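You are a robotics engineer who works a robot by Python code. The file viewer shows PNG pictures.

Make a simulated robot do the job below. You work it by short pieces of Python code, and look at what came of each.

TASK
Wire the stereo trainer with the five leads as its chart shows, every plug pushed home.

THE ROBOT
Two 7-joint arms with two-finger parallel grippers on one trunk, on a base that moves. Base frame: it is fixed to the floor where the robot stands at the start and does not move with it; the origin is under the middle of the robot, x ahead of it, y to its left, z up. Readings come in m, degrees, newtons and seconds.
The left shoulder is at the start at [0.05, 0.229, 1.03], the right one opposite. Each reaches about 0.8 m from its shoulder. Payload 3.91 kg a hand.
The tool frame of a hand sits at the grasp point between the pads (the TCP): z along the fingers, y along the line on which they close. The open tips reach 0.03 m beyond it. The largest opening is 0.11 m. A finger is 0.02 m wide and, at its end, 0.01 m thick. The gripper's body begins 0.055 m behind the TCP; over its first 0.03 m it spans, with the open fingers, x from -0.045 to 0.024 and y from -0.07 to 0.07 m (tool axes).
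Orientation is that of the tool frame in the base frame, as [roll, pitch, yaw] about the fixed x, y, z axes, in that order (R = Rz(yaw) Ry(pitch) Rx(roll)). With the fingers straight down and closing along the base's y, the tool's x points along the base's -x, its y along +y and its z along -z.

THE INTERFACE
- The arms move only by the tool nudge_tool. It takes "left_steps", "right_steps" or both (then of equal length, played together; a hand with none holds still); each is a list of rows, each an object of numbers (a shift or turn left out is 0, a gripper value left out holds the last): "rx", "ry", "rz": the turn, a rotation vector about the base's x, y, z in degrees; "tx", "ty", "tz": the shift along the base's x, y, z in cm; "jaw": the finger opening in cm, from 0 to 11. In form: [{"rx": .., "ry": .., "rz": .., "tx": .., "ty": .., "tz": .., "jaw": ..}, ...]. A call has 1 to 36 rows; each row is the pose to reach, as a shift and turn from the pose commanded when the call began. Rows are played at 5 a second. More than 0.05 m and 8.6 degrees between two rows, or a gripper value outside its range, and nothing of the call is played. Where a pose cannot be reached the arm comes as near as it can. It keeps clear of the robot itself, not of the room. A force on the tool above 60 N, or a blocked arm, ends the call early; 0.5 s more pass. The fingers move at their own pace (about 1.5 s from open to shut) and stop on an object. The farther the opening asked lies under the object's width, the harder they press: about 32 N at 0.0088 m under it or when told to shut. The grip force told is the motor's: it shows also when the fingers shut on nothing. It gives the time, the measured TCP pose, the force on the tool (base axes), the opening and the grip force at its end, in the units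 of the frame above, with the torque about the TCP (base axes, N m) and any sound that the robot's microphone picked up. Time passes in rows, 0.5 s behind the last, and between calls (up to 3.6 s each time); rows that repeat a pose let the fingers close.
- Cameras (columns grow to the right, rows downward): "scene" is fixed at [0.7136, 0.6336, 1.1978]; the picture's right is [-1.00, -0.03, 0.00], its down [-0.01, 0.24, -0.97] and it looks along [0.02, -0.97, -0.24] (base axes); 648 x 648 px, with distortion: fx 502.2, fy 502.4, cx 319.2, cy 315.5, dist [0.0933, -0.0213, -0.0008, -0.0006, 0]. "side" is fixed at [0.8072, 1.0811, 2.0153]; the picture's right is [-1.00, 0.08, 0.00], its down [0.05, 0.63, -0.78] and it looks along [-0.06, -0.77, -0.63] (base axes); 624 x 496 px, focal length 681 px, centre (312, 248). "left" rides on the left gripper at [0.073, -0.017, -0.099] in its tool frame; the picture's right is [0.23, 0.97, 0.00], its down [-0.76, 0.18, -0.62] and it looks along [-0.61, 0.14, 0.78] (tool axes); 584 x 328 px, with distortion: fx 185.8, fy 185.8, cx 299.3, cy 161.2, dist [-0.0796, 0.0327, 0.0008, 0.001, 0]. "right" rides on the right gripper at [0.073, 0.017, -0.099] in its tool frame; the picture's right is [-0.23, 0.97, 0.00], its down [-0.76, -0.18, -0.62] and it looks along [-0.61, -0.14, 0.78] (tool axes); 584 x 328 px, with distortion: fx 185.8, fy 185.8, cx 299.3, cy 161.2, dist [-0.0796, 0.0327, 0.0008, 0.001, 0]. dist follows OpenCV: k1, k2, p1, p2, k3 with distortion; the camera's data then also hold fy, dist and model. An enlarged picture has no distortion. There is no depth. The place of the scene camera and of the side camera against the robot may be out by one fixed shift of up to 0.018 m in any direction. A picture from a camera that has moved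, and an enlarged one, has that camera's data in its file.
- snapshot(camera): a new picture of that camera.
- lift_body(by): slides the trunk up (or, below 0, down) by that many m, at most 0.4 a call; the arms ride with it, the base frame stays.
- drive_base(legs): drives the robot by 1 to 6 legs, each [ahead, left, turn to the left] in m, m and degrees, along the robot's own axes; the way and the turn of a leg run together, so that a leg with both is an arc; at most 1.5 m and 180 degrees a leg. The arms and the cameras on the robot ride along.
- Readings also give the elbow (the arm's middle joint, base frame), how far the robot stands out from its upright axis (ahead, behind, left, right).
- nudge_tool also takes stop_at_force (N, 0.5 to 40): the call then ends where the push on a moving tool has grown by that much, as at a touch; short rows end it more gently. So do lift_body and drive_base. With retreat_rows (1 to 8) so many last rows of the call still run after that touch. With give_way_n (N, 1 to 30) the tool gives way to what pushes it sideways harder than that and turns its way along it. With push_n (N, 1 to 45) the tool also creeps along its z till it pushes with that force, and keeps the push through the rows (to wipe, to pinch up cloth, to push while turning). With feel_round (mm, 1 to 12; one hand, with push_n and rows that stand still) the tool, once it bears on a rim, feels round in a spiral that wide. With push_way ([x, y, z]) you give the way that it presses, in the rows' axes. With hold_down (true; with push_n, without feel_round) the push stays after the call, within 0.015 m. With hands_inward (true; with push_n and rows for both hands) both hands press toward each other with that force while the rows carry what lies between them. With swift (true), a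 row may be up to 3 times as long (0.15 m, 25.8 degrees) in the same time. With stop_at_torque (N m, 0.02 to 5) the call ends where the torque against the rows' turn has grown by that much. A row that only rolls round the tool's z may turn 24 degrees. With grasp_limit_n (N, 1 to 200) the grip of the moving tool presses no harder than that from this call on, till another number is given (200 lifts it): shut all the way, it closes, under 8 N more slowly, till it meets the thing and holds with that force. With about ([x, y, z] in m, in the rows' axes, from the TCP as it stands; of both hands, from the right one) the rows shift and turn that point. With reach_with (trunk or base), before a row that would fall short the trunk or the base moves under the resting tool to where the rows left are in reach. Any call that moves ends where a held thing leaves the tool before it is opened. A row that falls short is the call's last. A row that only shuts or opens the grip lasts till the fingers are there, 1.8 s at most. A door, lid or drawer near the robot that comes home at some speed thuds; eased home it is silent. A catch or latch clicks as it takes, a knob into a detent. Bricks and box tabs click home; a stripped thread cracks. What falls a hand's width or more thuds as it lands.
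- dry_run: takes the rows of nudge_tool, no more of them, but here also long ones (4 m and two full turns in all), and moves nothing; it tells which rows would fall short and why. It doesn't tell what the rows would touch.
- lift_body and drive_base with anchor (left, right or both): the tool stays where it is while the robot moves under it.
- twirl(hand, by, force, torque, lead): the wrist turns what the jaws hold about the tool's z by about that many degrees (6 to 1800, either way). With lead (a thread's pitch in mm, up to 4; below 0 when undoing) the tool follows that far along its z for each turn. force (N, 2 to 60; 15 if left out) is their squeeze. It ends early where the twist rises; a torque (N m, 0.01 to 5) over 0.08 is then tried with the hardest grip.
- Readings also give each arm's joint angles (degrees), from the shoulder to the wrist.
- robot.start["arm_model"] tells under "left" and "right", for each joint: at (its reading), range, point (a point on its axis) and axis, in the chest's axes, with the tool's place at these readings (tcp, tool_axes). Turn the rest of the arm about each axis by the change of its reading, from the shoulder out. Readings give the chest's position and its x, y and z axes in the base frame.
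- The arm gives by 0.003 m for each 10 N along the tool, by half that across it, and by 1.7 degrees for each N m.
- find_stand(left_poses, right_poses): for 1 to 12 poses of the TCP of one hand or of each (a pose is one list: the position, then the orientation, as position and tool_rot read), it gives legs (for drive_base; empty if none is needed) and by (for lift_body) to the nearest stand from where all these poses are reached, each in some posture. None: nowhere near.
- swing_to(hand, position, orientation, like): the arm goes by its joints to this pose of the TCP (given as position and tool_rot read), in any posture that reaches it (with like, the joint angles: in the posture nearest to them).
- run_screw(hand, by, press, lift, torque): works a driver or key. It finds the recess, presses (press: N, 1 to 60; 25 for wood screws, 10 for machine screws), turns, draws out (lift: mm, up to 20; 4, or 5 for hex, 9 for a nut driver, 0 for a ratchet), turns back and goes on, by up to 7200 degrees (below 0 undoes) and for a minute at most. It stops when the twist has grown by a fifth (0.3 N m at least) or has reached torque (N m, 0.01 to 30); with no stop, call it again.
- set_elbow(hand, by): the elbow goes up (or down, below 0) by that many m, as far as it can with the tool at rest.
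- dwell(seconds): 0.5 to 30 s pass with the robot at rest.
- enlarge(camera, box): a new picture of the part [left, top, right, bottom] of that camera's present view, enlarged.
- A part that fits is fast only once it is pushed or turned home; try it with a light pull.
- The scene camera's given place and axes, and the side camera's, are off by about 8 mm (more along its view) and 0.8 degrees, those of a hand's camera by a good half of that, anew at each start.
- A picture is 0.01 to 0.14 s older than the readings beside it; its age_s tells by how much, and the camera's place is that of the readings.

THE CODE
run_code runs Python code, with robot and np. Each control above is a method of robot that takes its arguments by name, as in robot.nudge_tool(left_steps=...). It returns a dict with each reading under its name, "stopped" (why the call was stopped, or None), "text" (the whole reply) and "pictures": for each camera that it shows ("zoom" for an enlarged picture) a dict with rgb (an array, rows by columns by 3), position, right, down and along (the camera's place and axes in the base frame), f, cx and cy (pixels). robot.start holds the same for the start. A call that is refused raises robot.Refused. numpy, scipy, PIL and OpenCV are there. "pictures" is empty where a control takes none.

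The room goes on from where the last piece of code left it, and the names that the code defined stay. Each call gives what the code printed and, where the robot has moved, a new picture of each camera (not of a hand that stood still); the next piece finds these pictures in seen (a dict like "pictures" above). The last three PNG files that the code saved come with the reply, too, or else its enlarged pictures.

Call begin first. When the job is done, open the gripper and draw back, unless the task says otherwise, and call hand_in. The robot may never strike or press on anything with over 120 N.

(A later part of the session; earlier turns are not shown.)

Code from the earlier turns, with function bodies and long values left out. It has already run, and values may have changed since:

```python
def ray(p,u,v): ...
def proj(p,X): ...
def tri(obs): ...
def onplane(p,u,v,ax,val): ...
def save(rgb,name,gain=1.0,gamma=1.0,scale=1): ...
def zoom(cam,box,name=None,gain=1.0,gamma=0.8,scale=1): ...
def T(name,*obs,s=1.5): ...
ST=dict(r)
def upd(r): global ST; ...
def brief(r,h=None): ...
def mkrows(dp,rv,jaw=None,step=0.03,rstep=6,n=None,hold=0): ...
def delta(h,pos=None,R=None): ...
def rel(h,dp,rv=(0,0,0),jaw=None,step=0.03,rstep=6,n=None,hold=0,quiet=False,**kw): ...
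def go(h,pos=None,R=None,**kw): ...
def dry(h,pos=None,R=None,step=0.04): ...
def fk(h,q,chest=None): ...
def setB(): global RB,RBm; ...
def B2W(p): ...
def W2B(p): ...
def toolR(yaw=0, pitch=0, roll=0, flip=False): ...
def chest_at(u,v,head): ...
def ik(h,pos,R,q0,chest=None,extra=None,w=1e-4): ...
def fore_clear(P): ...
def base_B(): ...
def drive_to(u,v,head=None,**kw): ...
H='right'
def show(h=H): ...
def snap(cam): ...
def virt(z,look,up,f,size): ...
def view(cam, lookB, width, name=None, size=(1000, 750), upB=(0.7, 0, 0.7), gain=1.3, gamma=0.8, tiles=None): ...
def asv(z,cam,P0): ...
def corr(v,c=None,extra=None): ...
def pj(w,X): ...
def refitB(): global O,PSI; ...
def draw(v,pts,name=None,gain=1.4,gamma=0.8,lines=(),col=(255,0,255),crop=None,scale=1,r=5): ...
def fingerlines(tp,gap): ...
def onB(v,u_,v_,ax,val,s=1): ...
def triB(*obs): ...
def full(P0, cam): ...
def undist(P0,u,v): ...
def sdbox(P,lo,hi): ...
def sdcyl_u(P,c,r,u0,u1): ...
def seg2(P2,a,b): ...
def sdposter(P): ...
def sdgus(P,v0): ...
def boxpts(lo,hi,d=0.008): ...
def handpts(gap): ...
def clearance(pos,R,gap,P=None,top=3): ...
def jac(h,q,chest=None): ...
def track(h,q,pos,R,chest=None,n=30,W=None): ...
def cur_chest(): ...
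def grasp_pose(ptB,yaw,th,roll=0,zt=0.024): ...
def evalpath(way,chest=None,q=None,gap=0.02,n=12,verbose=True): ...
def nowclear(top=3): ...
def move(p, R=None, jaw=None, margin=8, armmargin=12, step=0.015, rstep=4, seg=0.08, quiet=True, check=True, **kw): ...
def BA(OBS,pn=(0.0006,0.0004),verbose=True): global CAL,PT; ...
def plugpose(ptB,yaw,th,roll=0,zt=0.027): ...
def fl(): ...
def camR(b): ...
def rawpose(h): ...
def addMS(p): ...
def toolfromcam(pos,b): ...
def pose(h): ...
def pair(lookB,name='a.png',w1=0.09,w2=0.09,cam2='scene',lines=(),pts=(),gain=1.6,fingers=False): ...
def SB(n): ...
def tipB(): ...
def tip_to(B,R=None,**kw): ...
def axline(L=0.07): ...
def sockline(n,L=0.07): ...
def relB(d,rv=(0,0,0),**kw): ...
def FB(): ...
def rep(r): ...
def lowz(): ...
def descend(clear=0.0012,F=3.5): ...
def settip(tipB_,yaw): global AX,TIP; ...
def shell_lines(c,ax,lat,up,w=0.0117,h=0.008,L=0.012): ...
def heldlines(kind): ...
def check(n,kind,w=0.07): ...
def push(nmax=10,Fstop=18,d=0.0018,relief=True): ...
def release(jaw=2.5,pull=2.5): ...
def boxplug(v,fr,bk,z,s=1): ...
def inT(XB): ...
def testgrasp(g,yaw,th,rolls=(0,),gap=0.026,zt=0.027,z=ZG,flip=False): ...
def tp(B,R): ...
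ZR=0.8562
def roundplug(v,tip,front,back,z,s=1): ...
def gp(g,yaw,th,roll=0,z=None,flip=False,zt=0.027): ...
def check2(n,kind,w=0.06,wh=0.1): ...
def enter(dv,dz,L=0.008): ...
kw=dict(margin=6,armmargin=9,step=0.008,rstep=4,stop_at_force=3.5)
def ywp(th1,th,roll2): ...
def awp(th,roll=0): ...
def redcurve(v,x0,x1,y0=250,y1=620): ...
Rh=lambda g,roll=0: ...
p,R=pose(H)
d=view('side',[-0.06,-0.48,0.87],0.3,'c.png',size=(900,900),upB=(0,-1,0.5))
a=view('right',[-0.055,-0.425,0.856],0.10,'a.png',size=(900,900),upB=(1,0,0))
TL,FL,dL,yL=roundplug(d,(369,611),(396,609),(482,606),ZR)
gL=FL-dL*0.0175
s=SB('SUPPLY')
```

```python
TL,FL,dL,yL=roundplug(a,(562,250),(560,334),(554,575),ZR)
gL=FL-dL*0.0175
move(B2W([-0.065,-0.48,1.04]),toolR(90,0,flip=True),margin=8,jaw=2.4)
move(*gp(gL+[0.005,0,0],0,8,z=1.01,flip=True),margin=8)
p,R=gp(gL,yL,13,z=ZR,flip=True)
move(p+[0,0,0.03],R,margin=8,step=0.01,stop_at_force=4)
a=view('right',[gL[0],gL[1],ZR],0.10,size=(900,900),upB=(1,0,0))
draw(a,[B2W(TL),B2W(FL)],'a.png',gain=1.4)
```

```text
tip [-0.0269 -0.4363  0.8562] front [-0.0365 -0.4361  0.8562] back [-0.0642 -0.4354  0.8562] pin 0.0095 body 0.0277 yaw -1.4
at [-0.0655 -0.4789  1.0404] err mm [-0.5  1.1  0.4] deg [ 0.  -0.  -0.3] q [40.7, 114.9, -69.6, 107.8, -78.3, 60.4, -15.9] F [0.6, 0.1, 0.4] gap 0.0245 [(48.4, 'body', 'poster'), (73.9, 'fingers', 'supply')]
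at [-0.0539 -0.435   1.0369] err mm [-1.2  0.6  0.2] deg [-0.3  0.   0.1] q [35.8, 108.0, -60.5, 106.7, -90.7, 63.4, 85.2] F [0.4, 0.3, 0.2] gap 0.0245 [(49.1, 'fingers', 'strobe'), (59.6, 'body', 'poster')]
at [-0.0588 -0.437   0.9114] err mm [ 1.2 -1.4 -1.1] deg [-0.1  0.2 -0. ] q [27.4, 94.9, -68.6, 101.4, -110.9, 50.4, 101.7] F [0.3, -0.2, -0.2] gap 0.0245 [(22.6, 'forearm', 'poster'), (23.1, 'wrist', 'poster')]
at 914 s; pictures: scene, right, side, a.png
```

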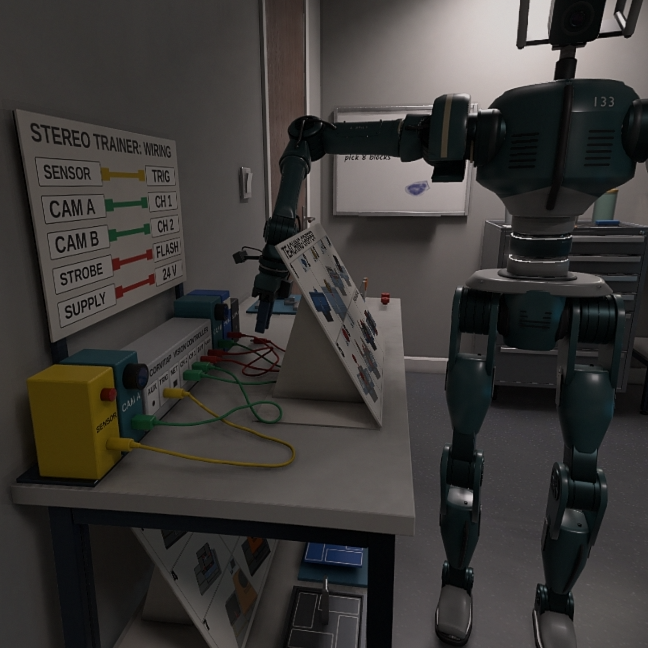

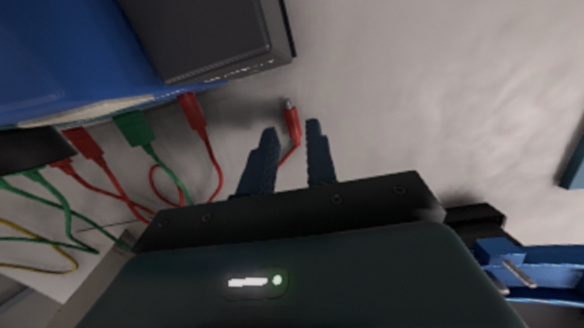

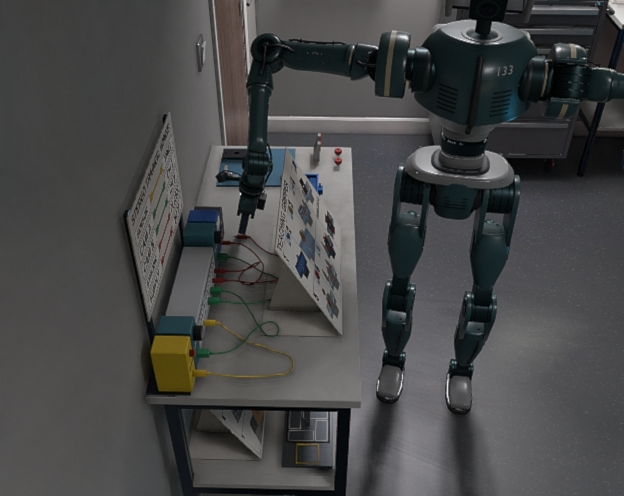

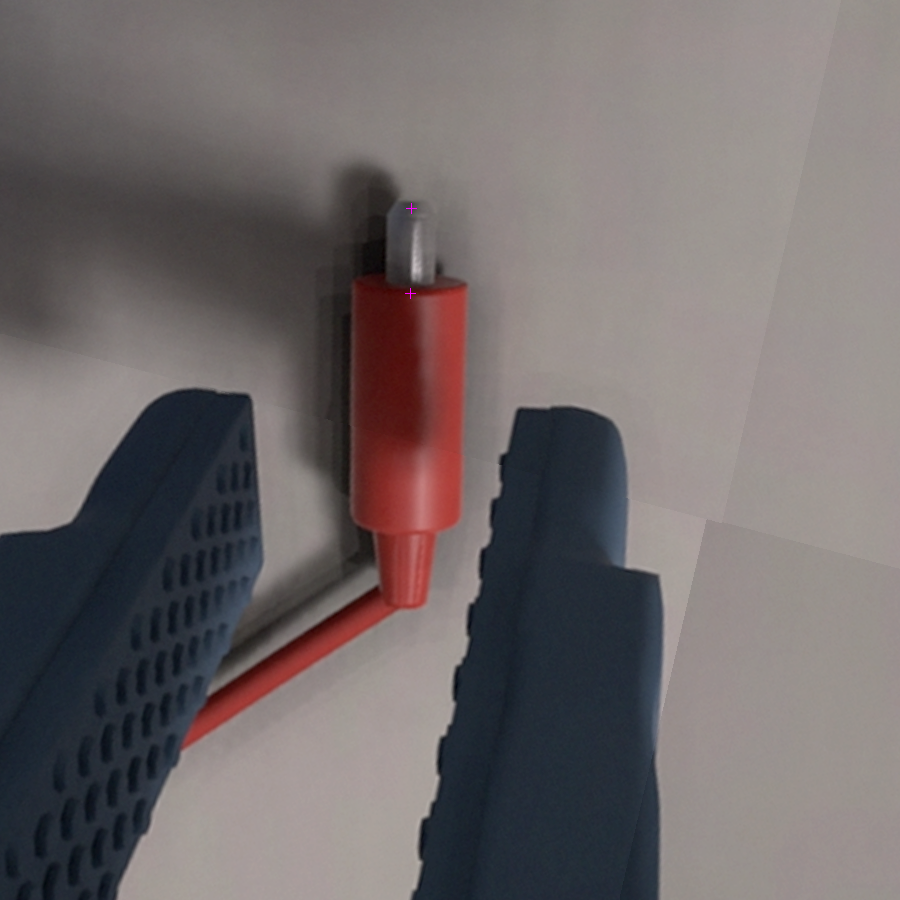

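```python
TL,FL,dL,yL=roundplug(a,(411,202),(410,282),(406,522),ZR)
gL=FL-dL*0.0175
p,R=gp(gL,yL,13,z=ZR+0.007,flip=True)
move(p,R,margin=6,step=0.006,stop_at_force=4)
descend(0.0008)
if lowz()>0.8514: rel(H,[0,0,-(lowz()-0.8504)],n=2,hold=2,quiet=True)
print('grip point',W2B(pose(H)[0]+pose(H)[1].apply([0,0,0.027])),gL,lowz())
r=rel(H,[0,0,0],jaw=0,n=1,hold=3,quiet=True); print(ST[H+'_finger_gap'],FB(),lowz(),nowclear(2))
a=view('right',[gL[0],gL[1],ZR],0.08,size=(900,900),upB=(1,0,0))
draw(a,[B2W(TL),B2W(FL)],'a.png',gain=1.4)
b=view('side',[gL[0]+0.01,gL[1],0.86],0.07,'b.png',size=(800,700),upB=(0,-1,0.5),gain=1.8)
```

```text
tip [-0.0263 -0.4364  0.8562] front [-0.0352 -0.4362  0.8562] back [-0.0634 -0.4355  0.8562] pin 0.0089 body 0.0282 yaw -1.4
at [-0.0593 -0.4365  0.8894] err mm [-0.5 -0.9 -0.1] deg [ 0.4 -0.3  0. ] q [26.1, 92.3, -69.8, 99.3, -113.9, 48.1, 103.8] F [1.4, 0.5, 1.0] gap 0.0245 [(18.3, 'forearm', 'poster'), (30.1, 'wrist', 'poster')]
low 0.8514 F [0.5 0.5 0.1] tcp [-0.0594 -0.4347  0.883 ] [(18.0, 'forearm', 'poster')]
grip point [-0.0528 -0.4364  0.8556] [-0.0527 -0.4357  0.8562] 0.8502332488096078
0.0113 [ 0.8 -0.5  0.1] 0.8502781077094755 [(18.4, 'forearm', 'poster'), (34.0, 'camera', 'supply')]
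at 919 s; pictures: scene, right, side, a.png, b.png
```

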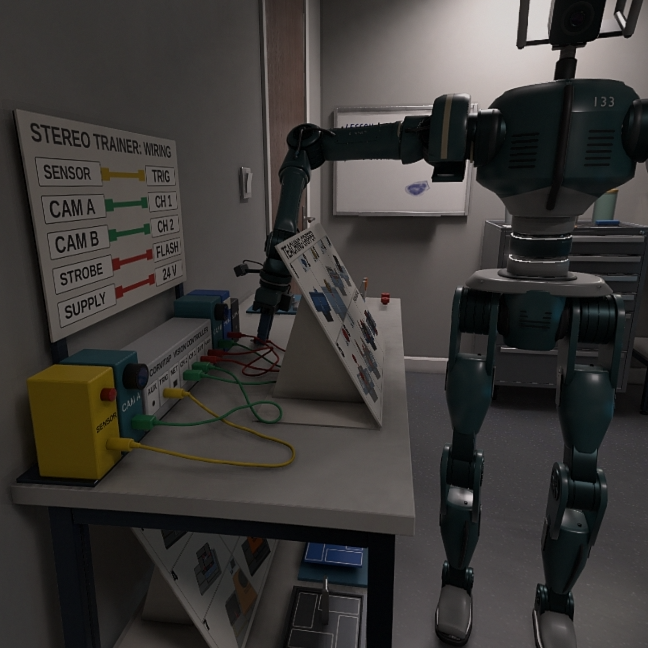

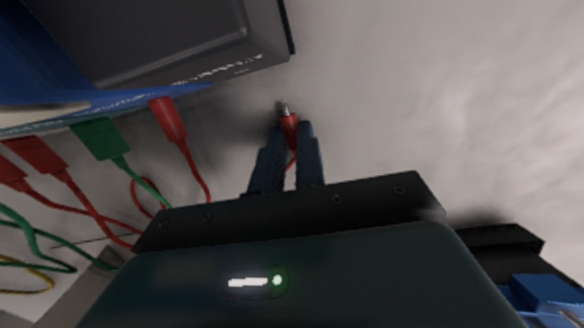

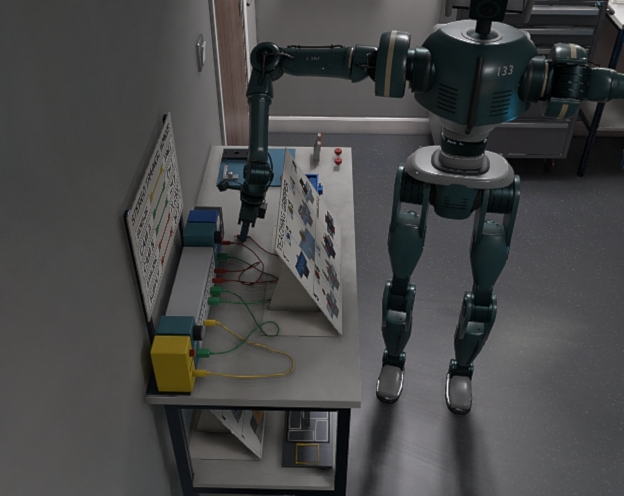

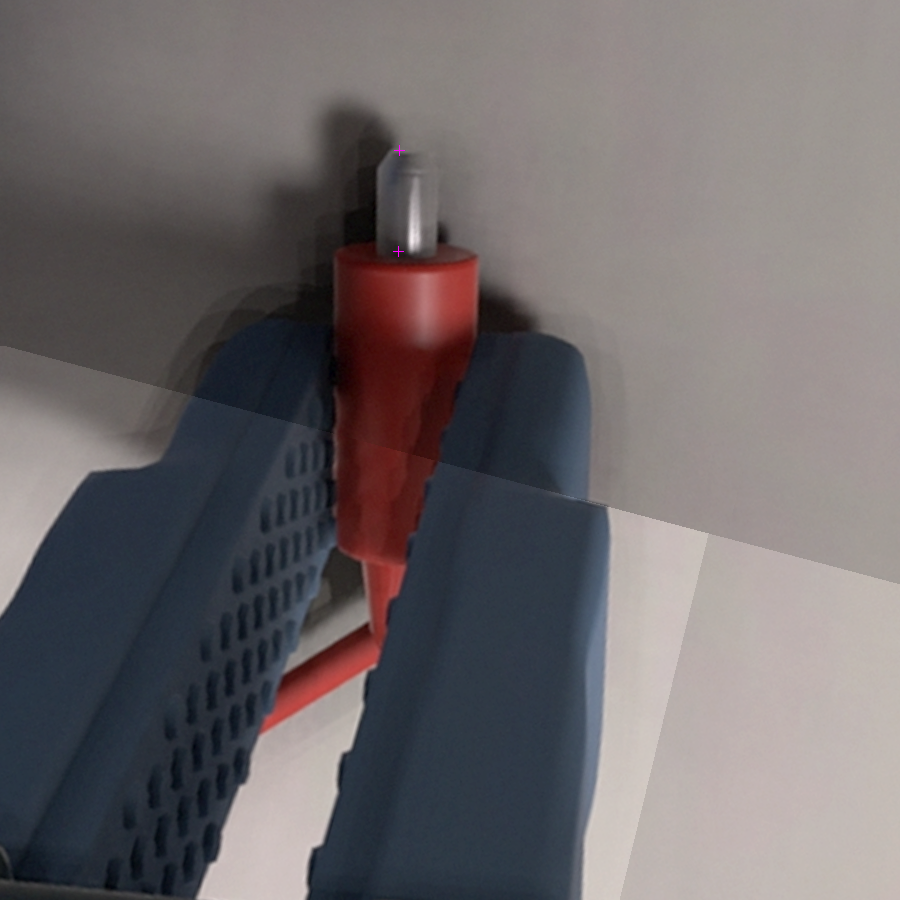

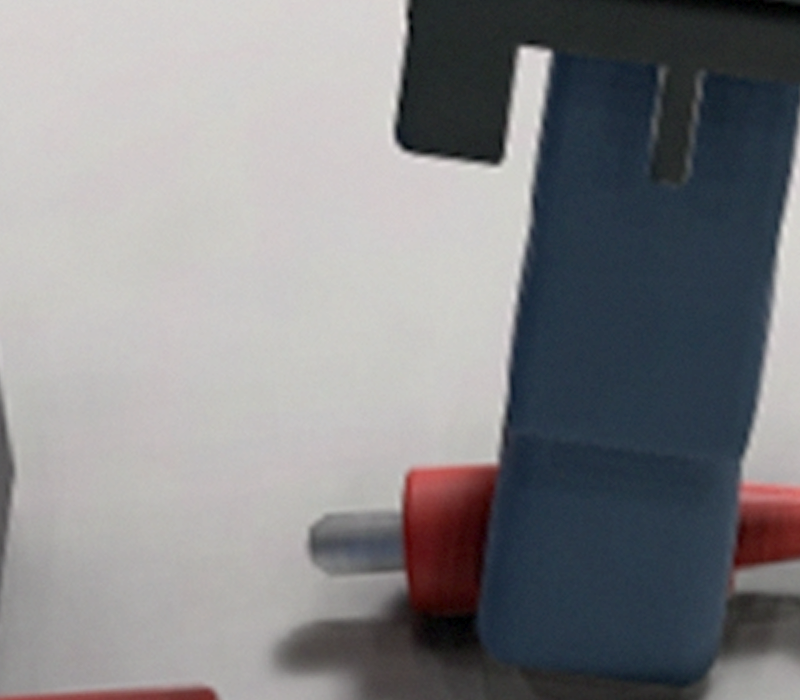

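```python
T1,e=triB((a,408,151),(b,309,545)); print(T1,e)
settip([T1[0],T1[1],ZR+0.0002],yL)
s=SB('SUPPLY'); TH=13; Rin=toolR(0,13,flip=True)
p,R=pose(H); move(p+RBm@[0.004,0,0.02],R,margin=6,armmargin=9,step=0.006)
tip_to(s+[-0.012,-0.002,0],Rin,**kw)
tip_to(s+[-0.006,0,0],Rin,**kw)
a,b,c=check2('SUPPLY','r')
```

```text
[-0.0263 -0.4371  0.856 ] [0.0, 0.0]
TIP [0.026  0.     0.0323]
pitch in hand 166.74331116473047
at [-0.0545 -0.4369  0.9015] err mm [ 0.5 -0.4 -0.4] deg [-0. -0.  0.] q [26.5, 93.8, -68.9, 99.7, -112.1, 48.8, 102.0] F [0.0, 1.2, 0.0] gap 0.0113 [(23.8, 'forearm', 'poster'), (29.0, 'wrist', 'poster')]
at [-0.0457 -0.4253  0.9144] err mm [-1.2  0.2 -1.1] deg [ 0.1  0.1 -0.2] q [28.0, 93.6, -66.8, 97.9, -108.8, 51.5, 96.7] F [0.1, -0.5, -0.3] gap 0.0113 [(29.2, 'fingers', 'supply'), (31.2, 'fingers', 'strobe')]
at [-0.037  -0.4231  0.9174] err mm [1.5 0.4 2. ] deg [0.  0.1 0.3] q [28.2, 93.4, -66.4, 96.2, -107.6, 51.6, 94.2] F [-0.2, -0.1, -0.2] gap 0.0113 [(20.5, 'fingers', 'supply'), (22.7, 'fingers', 'strobe')]
tip-socket mm [-4.6  0.6  2. ]
at 922 s; pictures: scene, right, side, a.png, b.png
```

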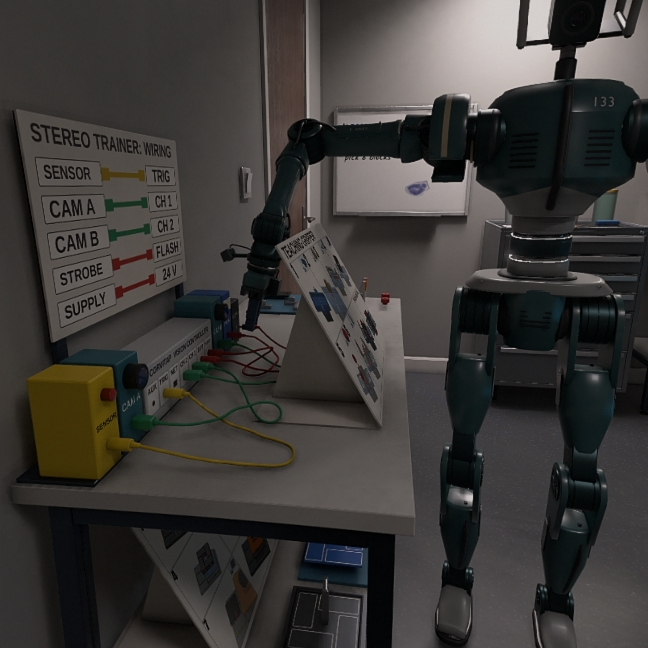

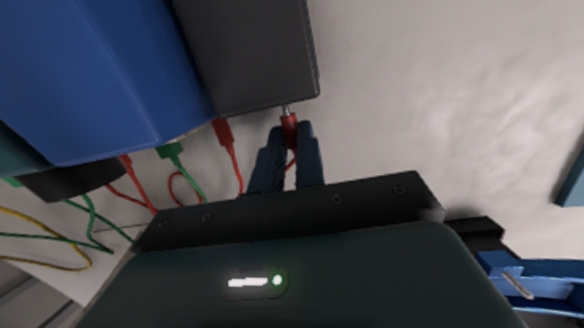

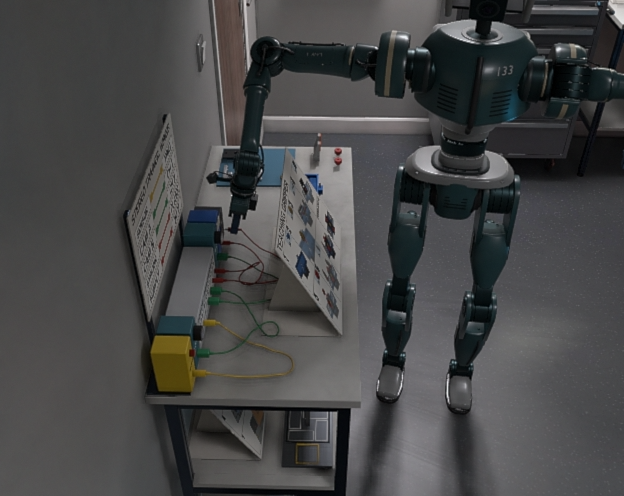

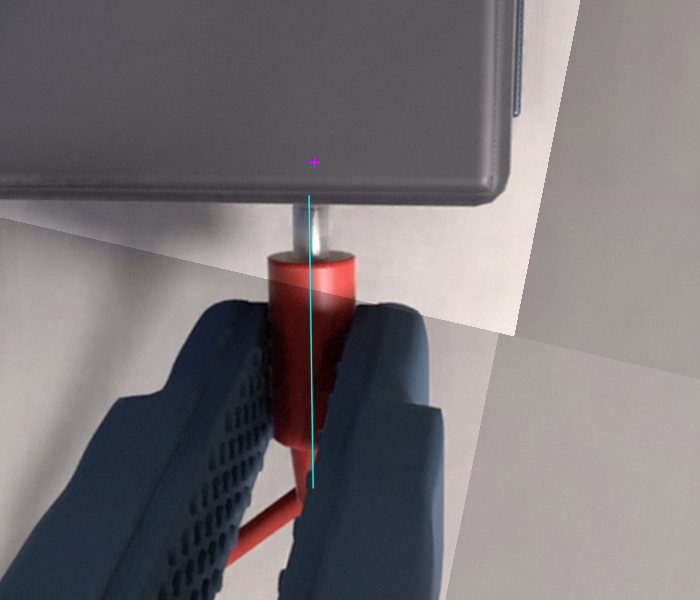

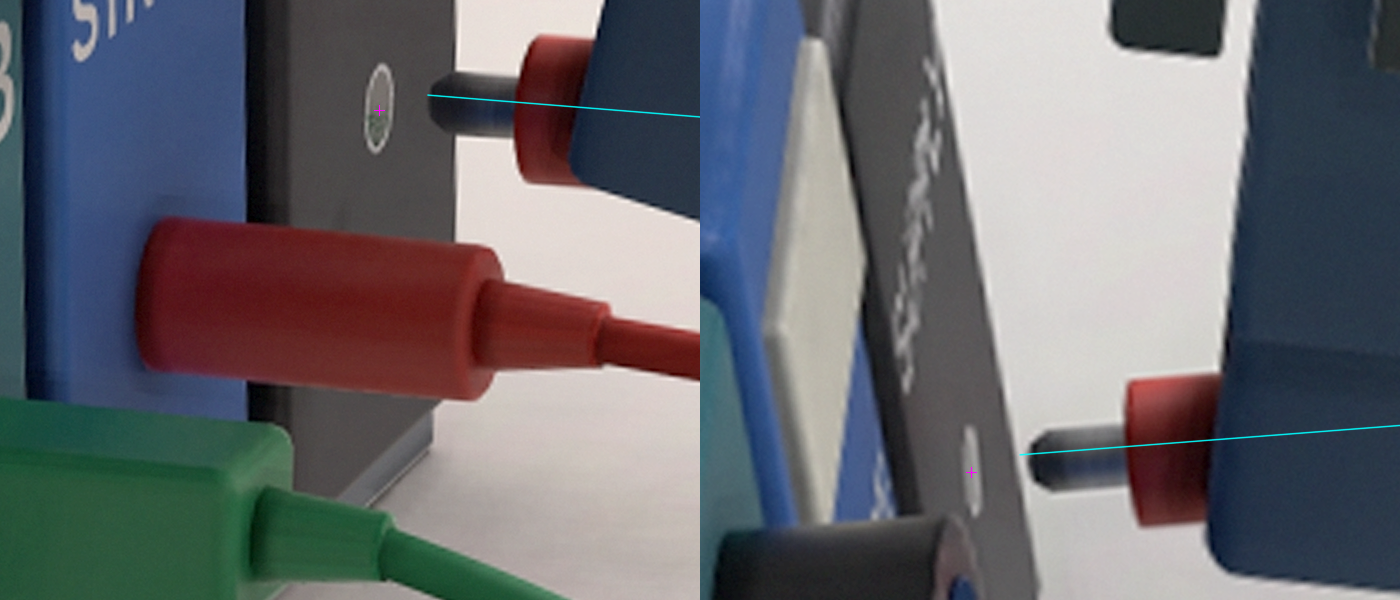

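```python
enter(-0.0002,-0.0009,L=0.008)
a,b,c=check2('SUPPLY','r')
```

```text
tip [-0.0047 -0.4231  0.8894] F [0.5 0.7 0.4] gap 0.0113 []
t 924.9 stopped: stopped in row 9 (right hand): the force on the tool changed by as much as was asked; the commanded pose now lies on the row's line, as far along as the tool got
  right [0.904, -0.4174, 0.9148] [180.0, -13.0, -6.0] F [-0.5, 0.3, 2.4] gap 0.0112 gf 31.9 q [28.1, 93.1, -66.4, 95.0, -107.2, 51.1, 93.3] elb [0.7896, -0.6379, 1.2854]
  # right joints allow a turn about the tool's z of: [70.0, -260.0]
  # stops so far: 1
  # stopped in row 9 (right hand): the force on the tool changed by as much as was asked; the commanded pose now lies on the row's line, as far along as the tool got
tip [ 0.0007 -0.4239  0.8896] F [-0.5  0.2  2.4] gap 0.0112 ["stopped in row 9 (right hand): the force on the tool changed by as much as was asked; the commanded pose now lies on the row's line, as far along as the tool got"]
tip-socket mm [ 0.6 -0.4 -0.3]
at 925 s; pictures: scene, right, side, a.png, b.png
```

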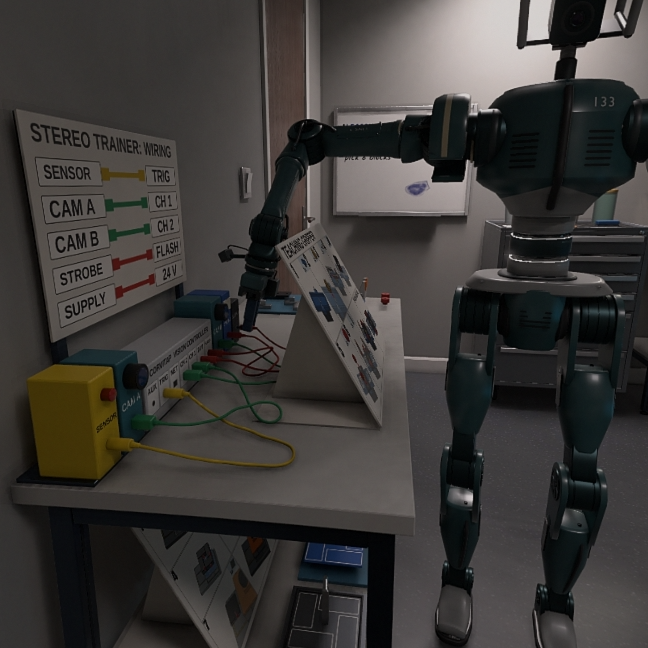

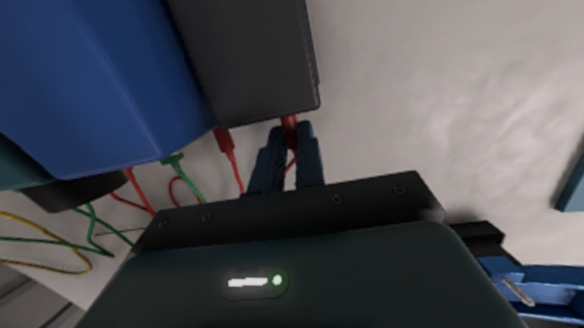

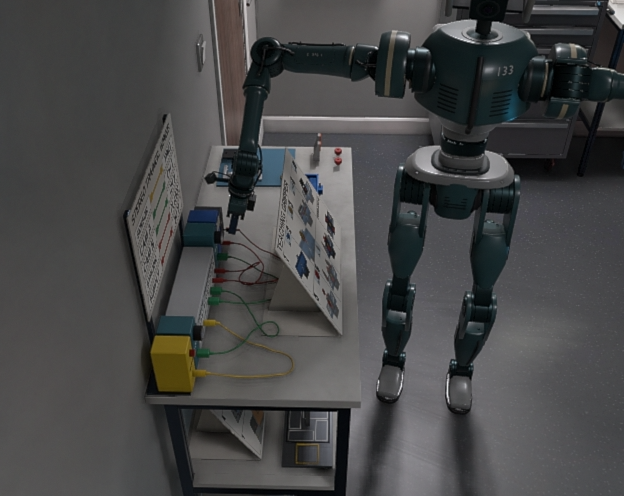

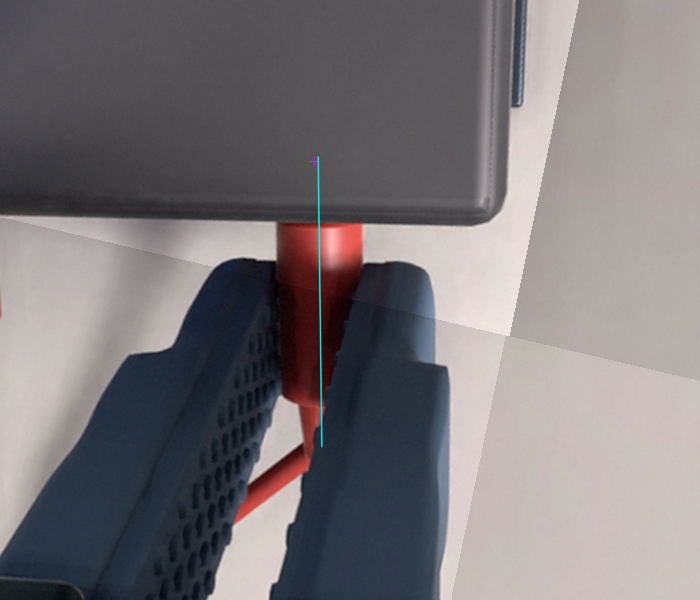

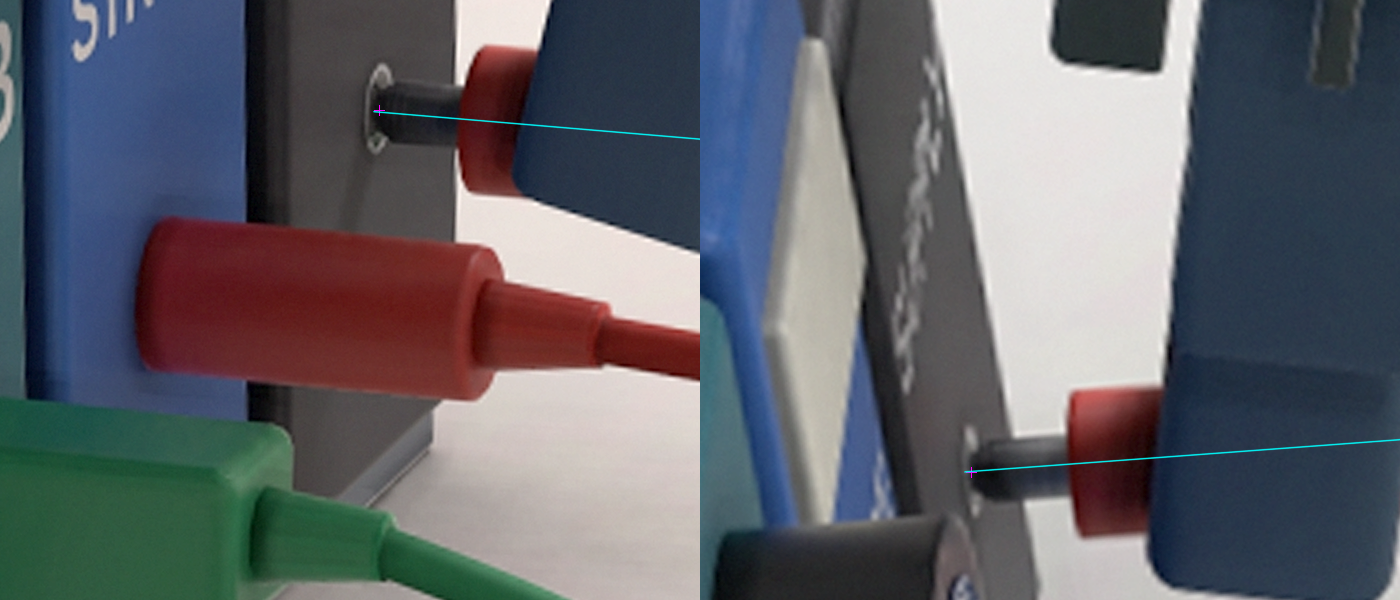

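```python
sn=push(3,d=0.0018,Fstop=11); print(sn)
a,b,c=check2('SUPPLY','r')
```

```text
tip [ 0.0009 -0.4238  0.8895] F [-3.2 -1.8  4.3] gap 0.0112 []
tip [ 0.0027 -0.4227  0.8894] F [-3.3 -2.8  4. ] gap 0.0112 []
tip [ 0.0025 -0.4234  0.8889] F [-5.7 -3.1  1.9] gap 0.0112 []
False
tip-socket mm [ 2.4  0.1 -1. ]
at 928 s; pictures: scene, side, a.png, b.png
```

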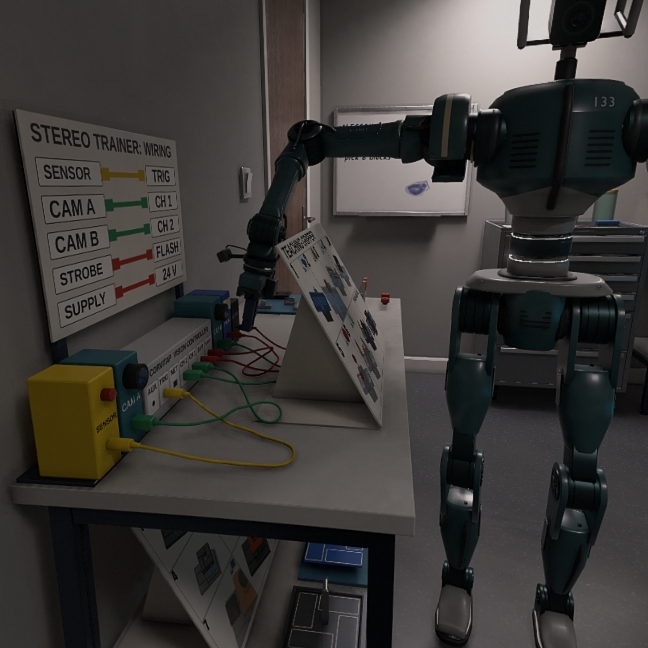

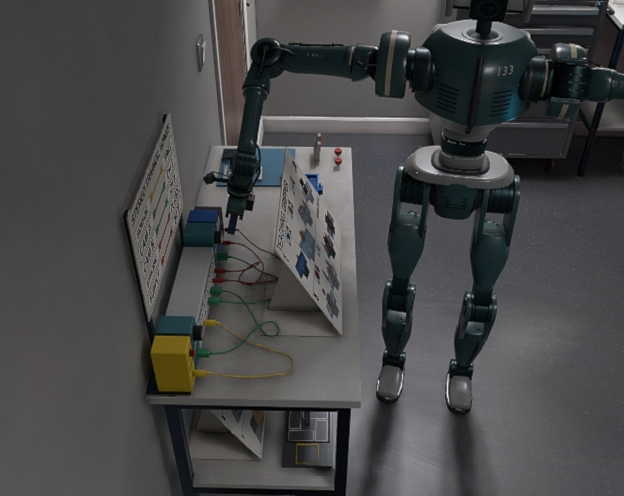

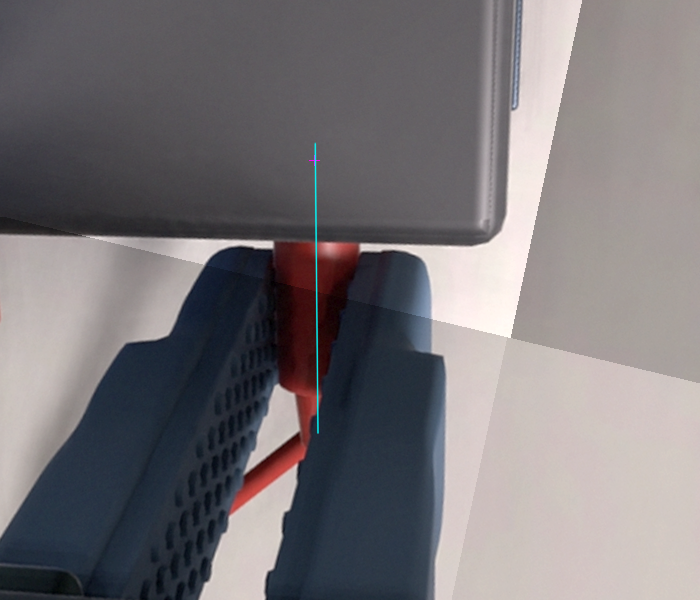

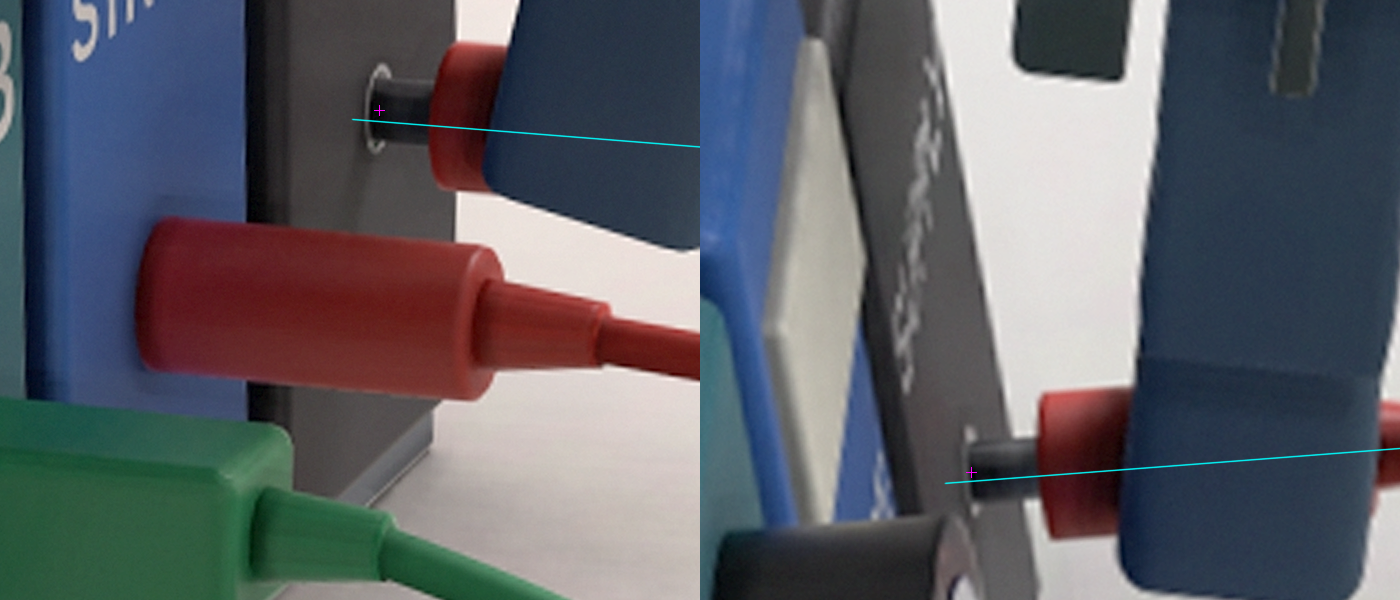

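```python
sn=push(12,d=0.002); print(sn, nowclear(3))
a,b,c=check2('SUPPLY','r')
```

```text
tip [ 0.0042 -0.4239  0.8892] F [-7.  -1.9  4. ] gap 0.0112 []
tip [ 0.0042 -0.4232  0.8899] F [-7.7 -2.1  2.1] gap 0.0112 []
tip [ 0.0047 -0.4232  0.8899] F [-9.2 -2.5  3.7] gap 0.0112 []
tip [ 0.0055 -0.4242  0.8897] F [-11.7  -2.8   2. ] gap 0.0113 []
tip [ 0.0101 -0.4242  0.8894] F [-10.1  -0.9   3.8] gap 0.0113 ['heard: snap']
tip [ 0.0105 -0.4243  0.8895] F [-12.6  -1.9   2.3] gap 0.0113 []
tip [ 0.0106 -0.4243  0.8894] F [-16.7  -3.    4. ] gap 0.0113 []
tip [ 0.0098 -0.4237  0.8881] F [-20.4  -1.9   5.7] gap 0.0113 []
True [(6.3, 'fingers', 'supply'), (8.2, 'body', 'strobe'), (12.9, 'fingers', 'strobe')]
tip-socket mm [ 9.7 -0.2 -1.7]
at 935 s; pictures: scene, right, side, a.png, b.png
```

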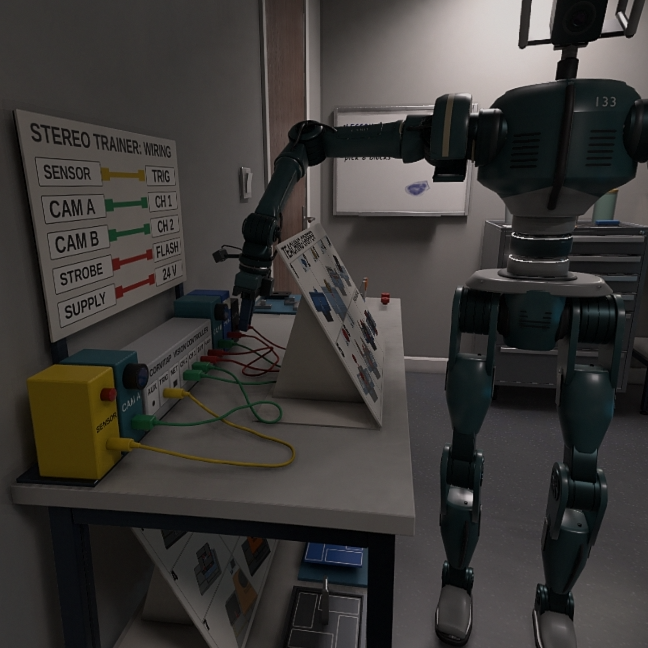

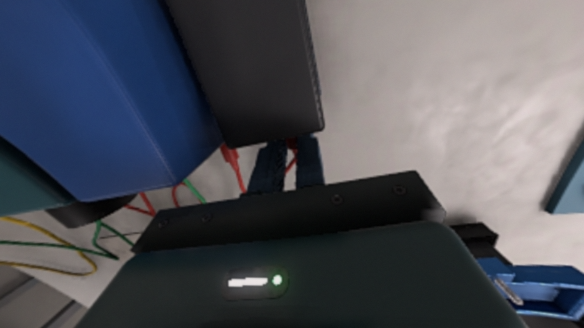

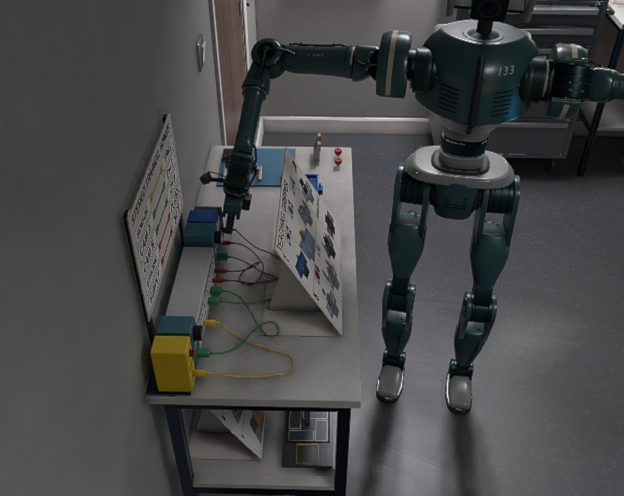

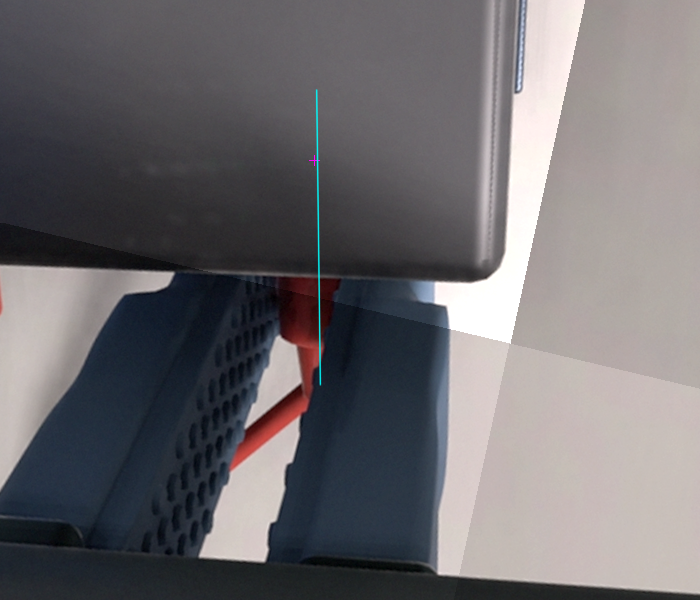

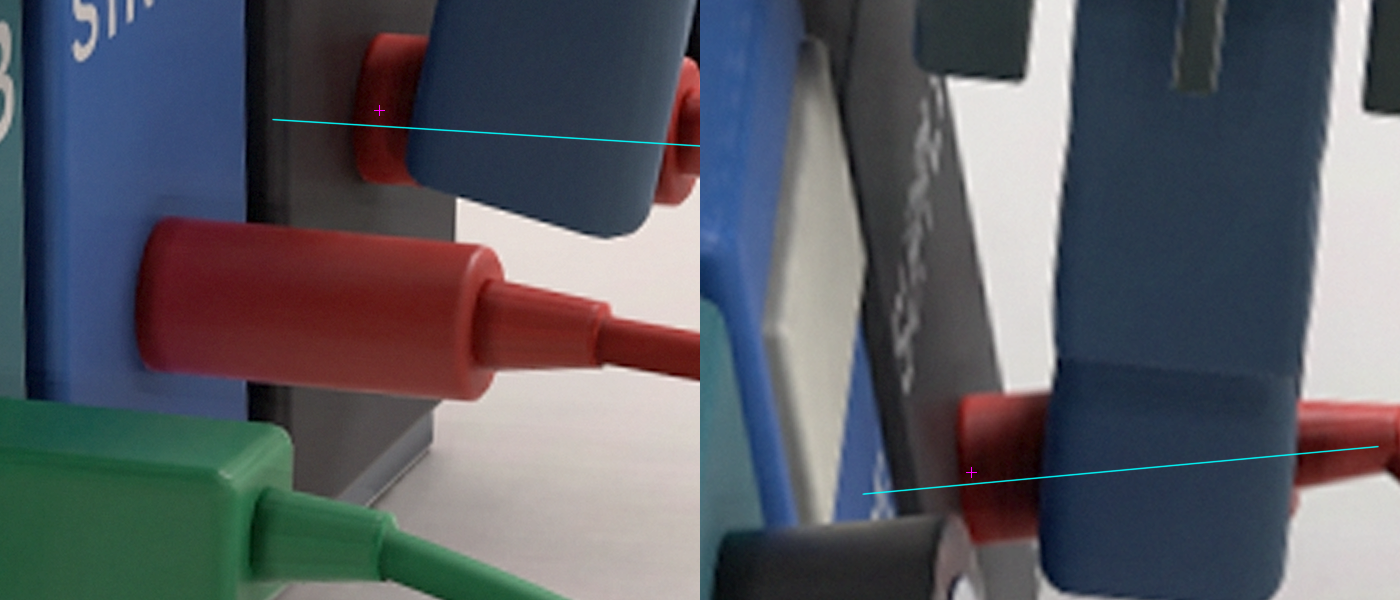

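```python
release(2.3)
p,R=pose(H); move(p+RBm@[-0.010,0,0.028],R,margin=0,step=0.008,stop_at_force=4)
move(B2W([-0.05,-0.425,1.05]),toolR(0,8,flip=True),margin=8)
move(B2W([-0.055,-0.40,1.12]),toolR(90,0,flip=True),margin=8,jaw=9)
drive_to(-0.664,-0.50)
move(B2W([-0.06,-0.36,1.10]),toolR(90,8,flip=True),margin=8)
a=view('right',[-0.09,-0.29,0.87],0.36,'a.png',size=(1300,950),upB=(1,0,0),gain=1.5)
b=view('scene',[-0.02,-0.27,0.89],0.16,'b.png',size=(1100,900),upB=(0,0,1),gain=1.6)
c=view('side',[-0.06,-0.15,0.88],0.5,'c.png',size=(1000,1100),upB=(0,-1,0.5),gain=1.5)
```

```text
tip [ 0.0105 -0.424   0.8888] F [-12.9  -0.7   3.3] gap 0.0113 []
tip [ 0.0098 -0.424   0.8902] F [-3.8  0.2  0.6] gap 0.0113 []
tip [ 0.0097 -0.4242  0.8902] F [-0.2  2.9 -1.4] gap 0.0113 []
tip [ 0.0098 -0.4242  0.8887] F [2.5 2.2 1.4] gap 0.0113 []
tip [ 0.0098 -0.4242  0.8886] F [ 2.8  2.2 -0.8] gap 0.0113 []
moved under pull mm 0.0
tip [ 0.01   -0.4247  0.8891] F [1.8 1.6 0.6] gap 0.0113 []
tip [ 0.0088 -0.4237  0.8916] F [-0.1 -0.1  0.6] gap 0.0235 []
at [-0.0341 -0.4236  0.9445] err mm [-0.3  0.4 -0.6] deg [-0.   0.1 -0. ] q [28.9, 96.7, -64.2, 98.6, -105.2, 54.0, 92.7] F [-0.2, -0.6, 0.4] gap 0.0235 [(17.2, 'fingers', 'strobe'), (17.4, 'fingers', 'supply')]
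at [-0.0505 -0.4231  1.051 ] err mm [-0.5  1.9  1. ] deg [0.5 0.1 0. ] q [34.4, 107.6, -56.5, 105.4, -89.1, 65.1, 84.4] F [0.8, -0.4, 0.3] gap 0.0235 [(53.1, 'fingers', 'strobe'), (65.2, 'body', 'poster')]
at [-0.0565 -0.4005  1.1194] err mm [-1.5 -0.5 -0.6] deg [-0.3 -0.4  0.2] q [40.0, 103.7, -46.0, 98.1, -80.8, 83.8, -11.6] F [0.0, 0.2, 0.0] gap 0.09 [(54.5, 'fingers', 'poster'), (73.5, 'fingers', 'gusF')]
base [-0.667 -0.508 80.237] stopped None
at [-0.0597 -0.3595  1.1031] err mm [0.3 0.5 3.1] deg [-0.   0.  -0.2] q [47.3, 122.1, -67.6, 109.2, -70.6, 61.8, -22.5] F [-0.7, -0.8, 1.5] gap 0.09 [(51.3, 'fingers', 'poster'), (64.6, 'body', 'poster')]
at 956 s; pictures: scene, right, left, side, a.png, b.png, c.png
```

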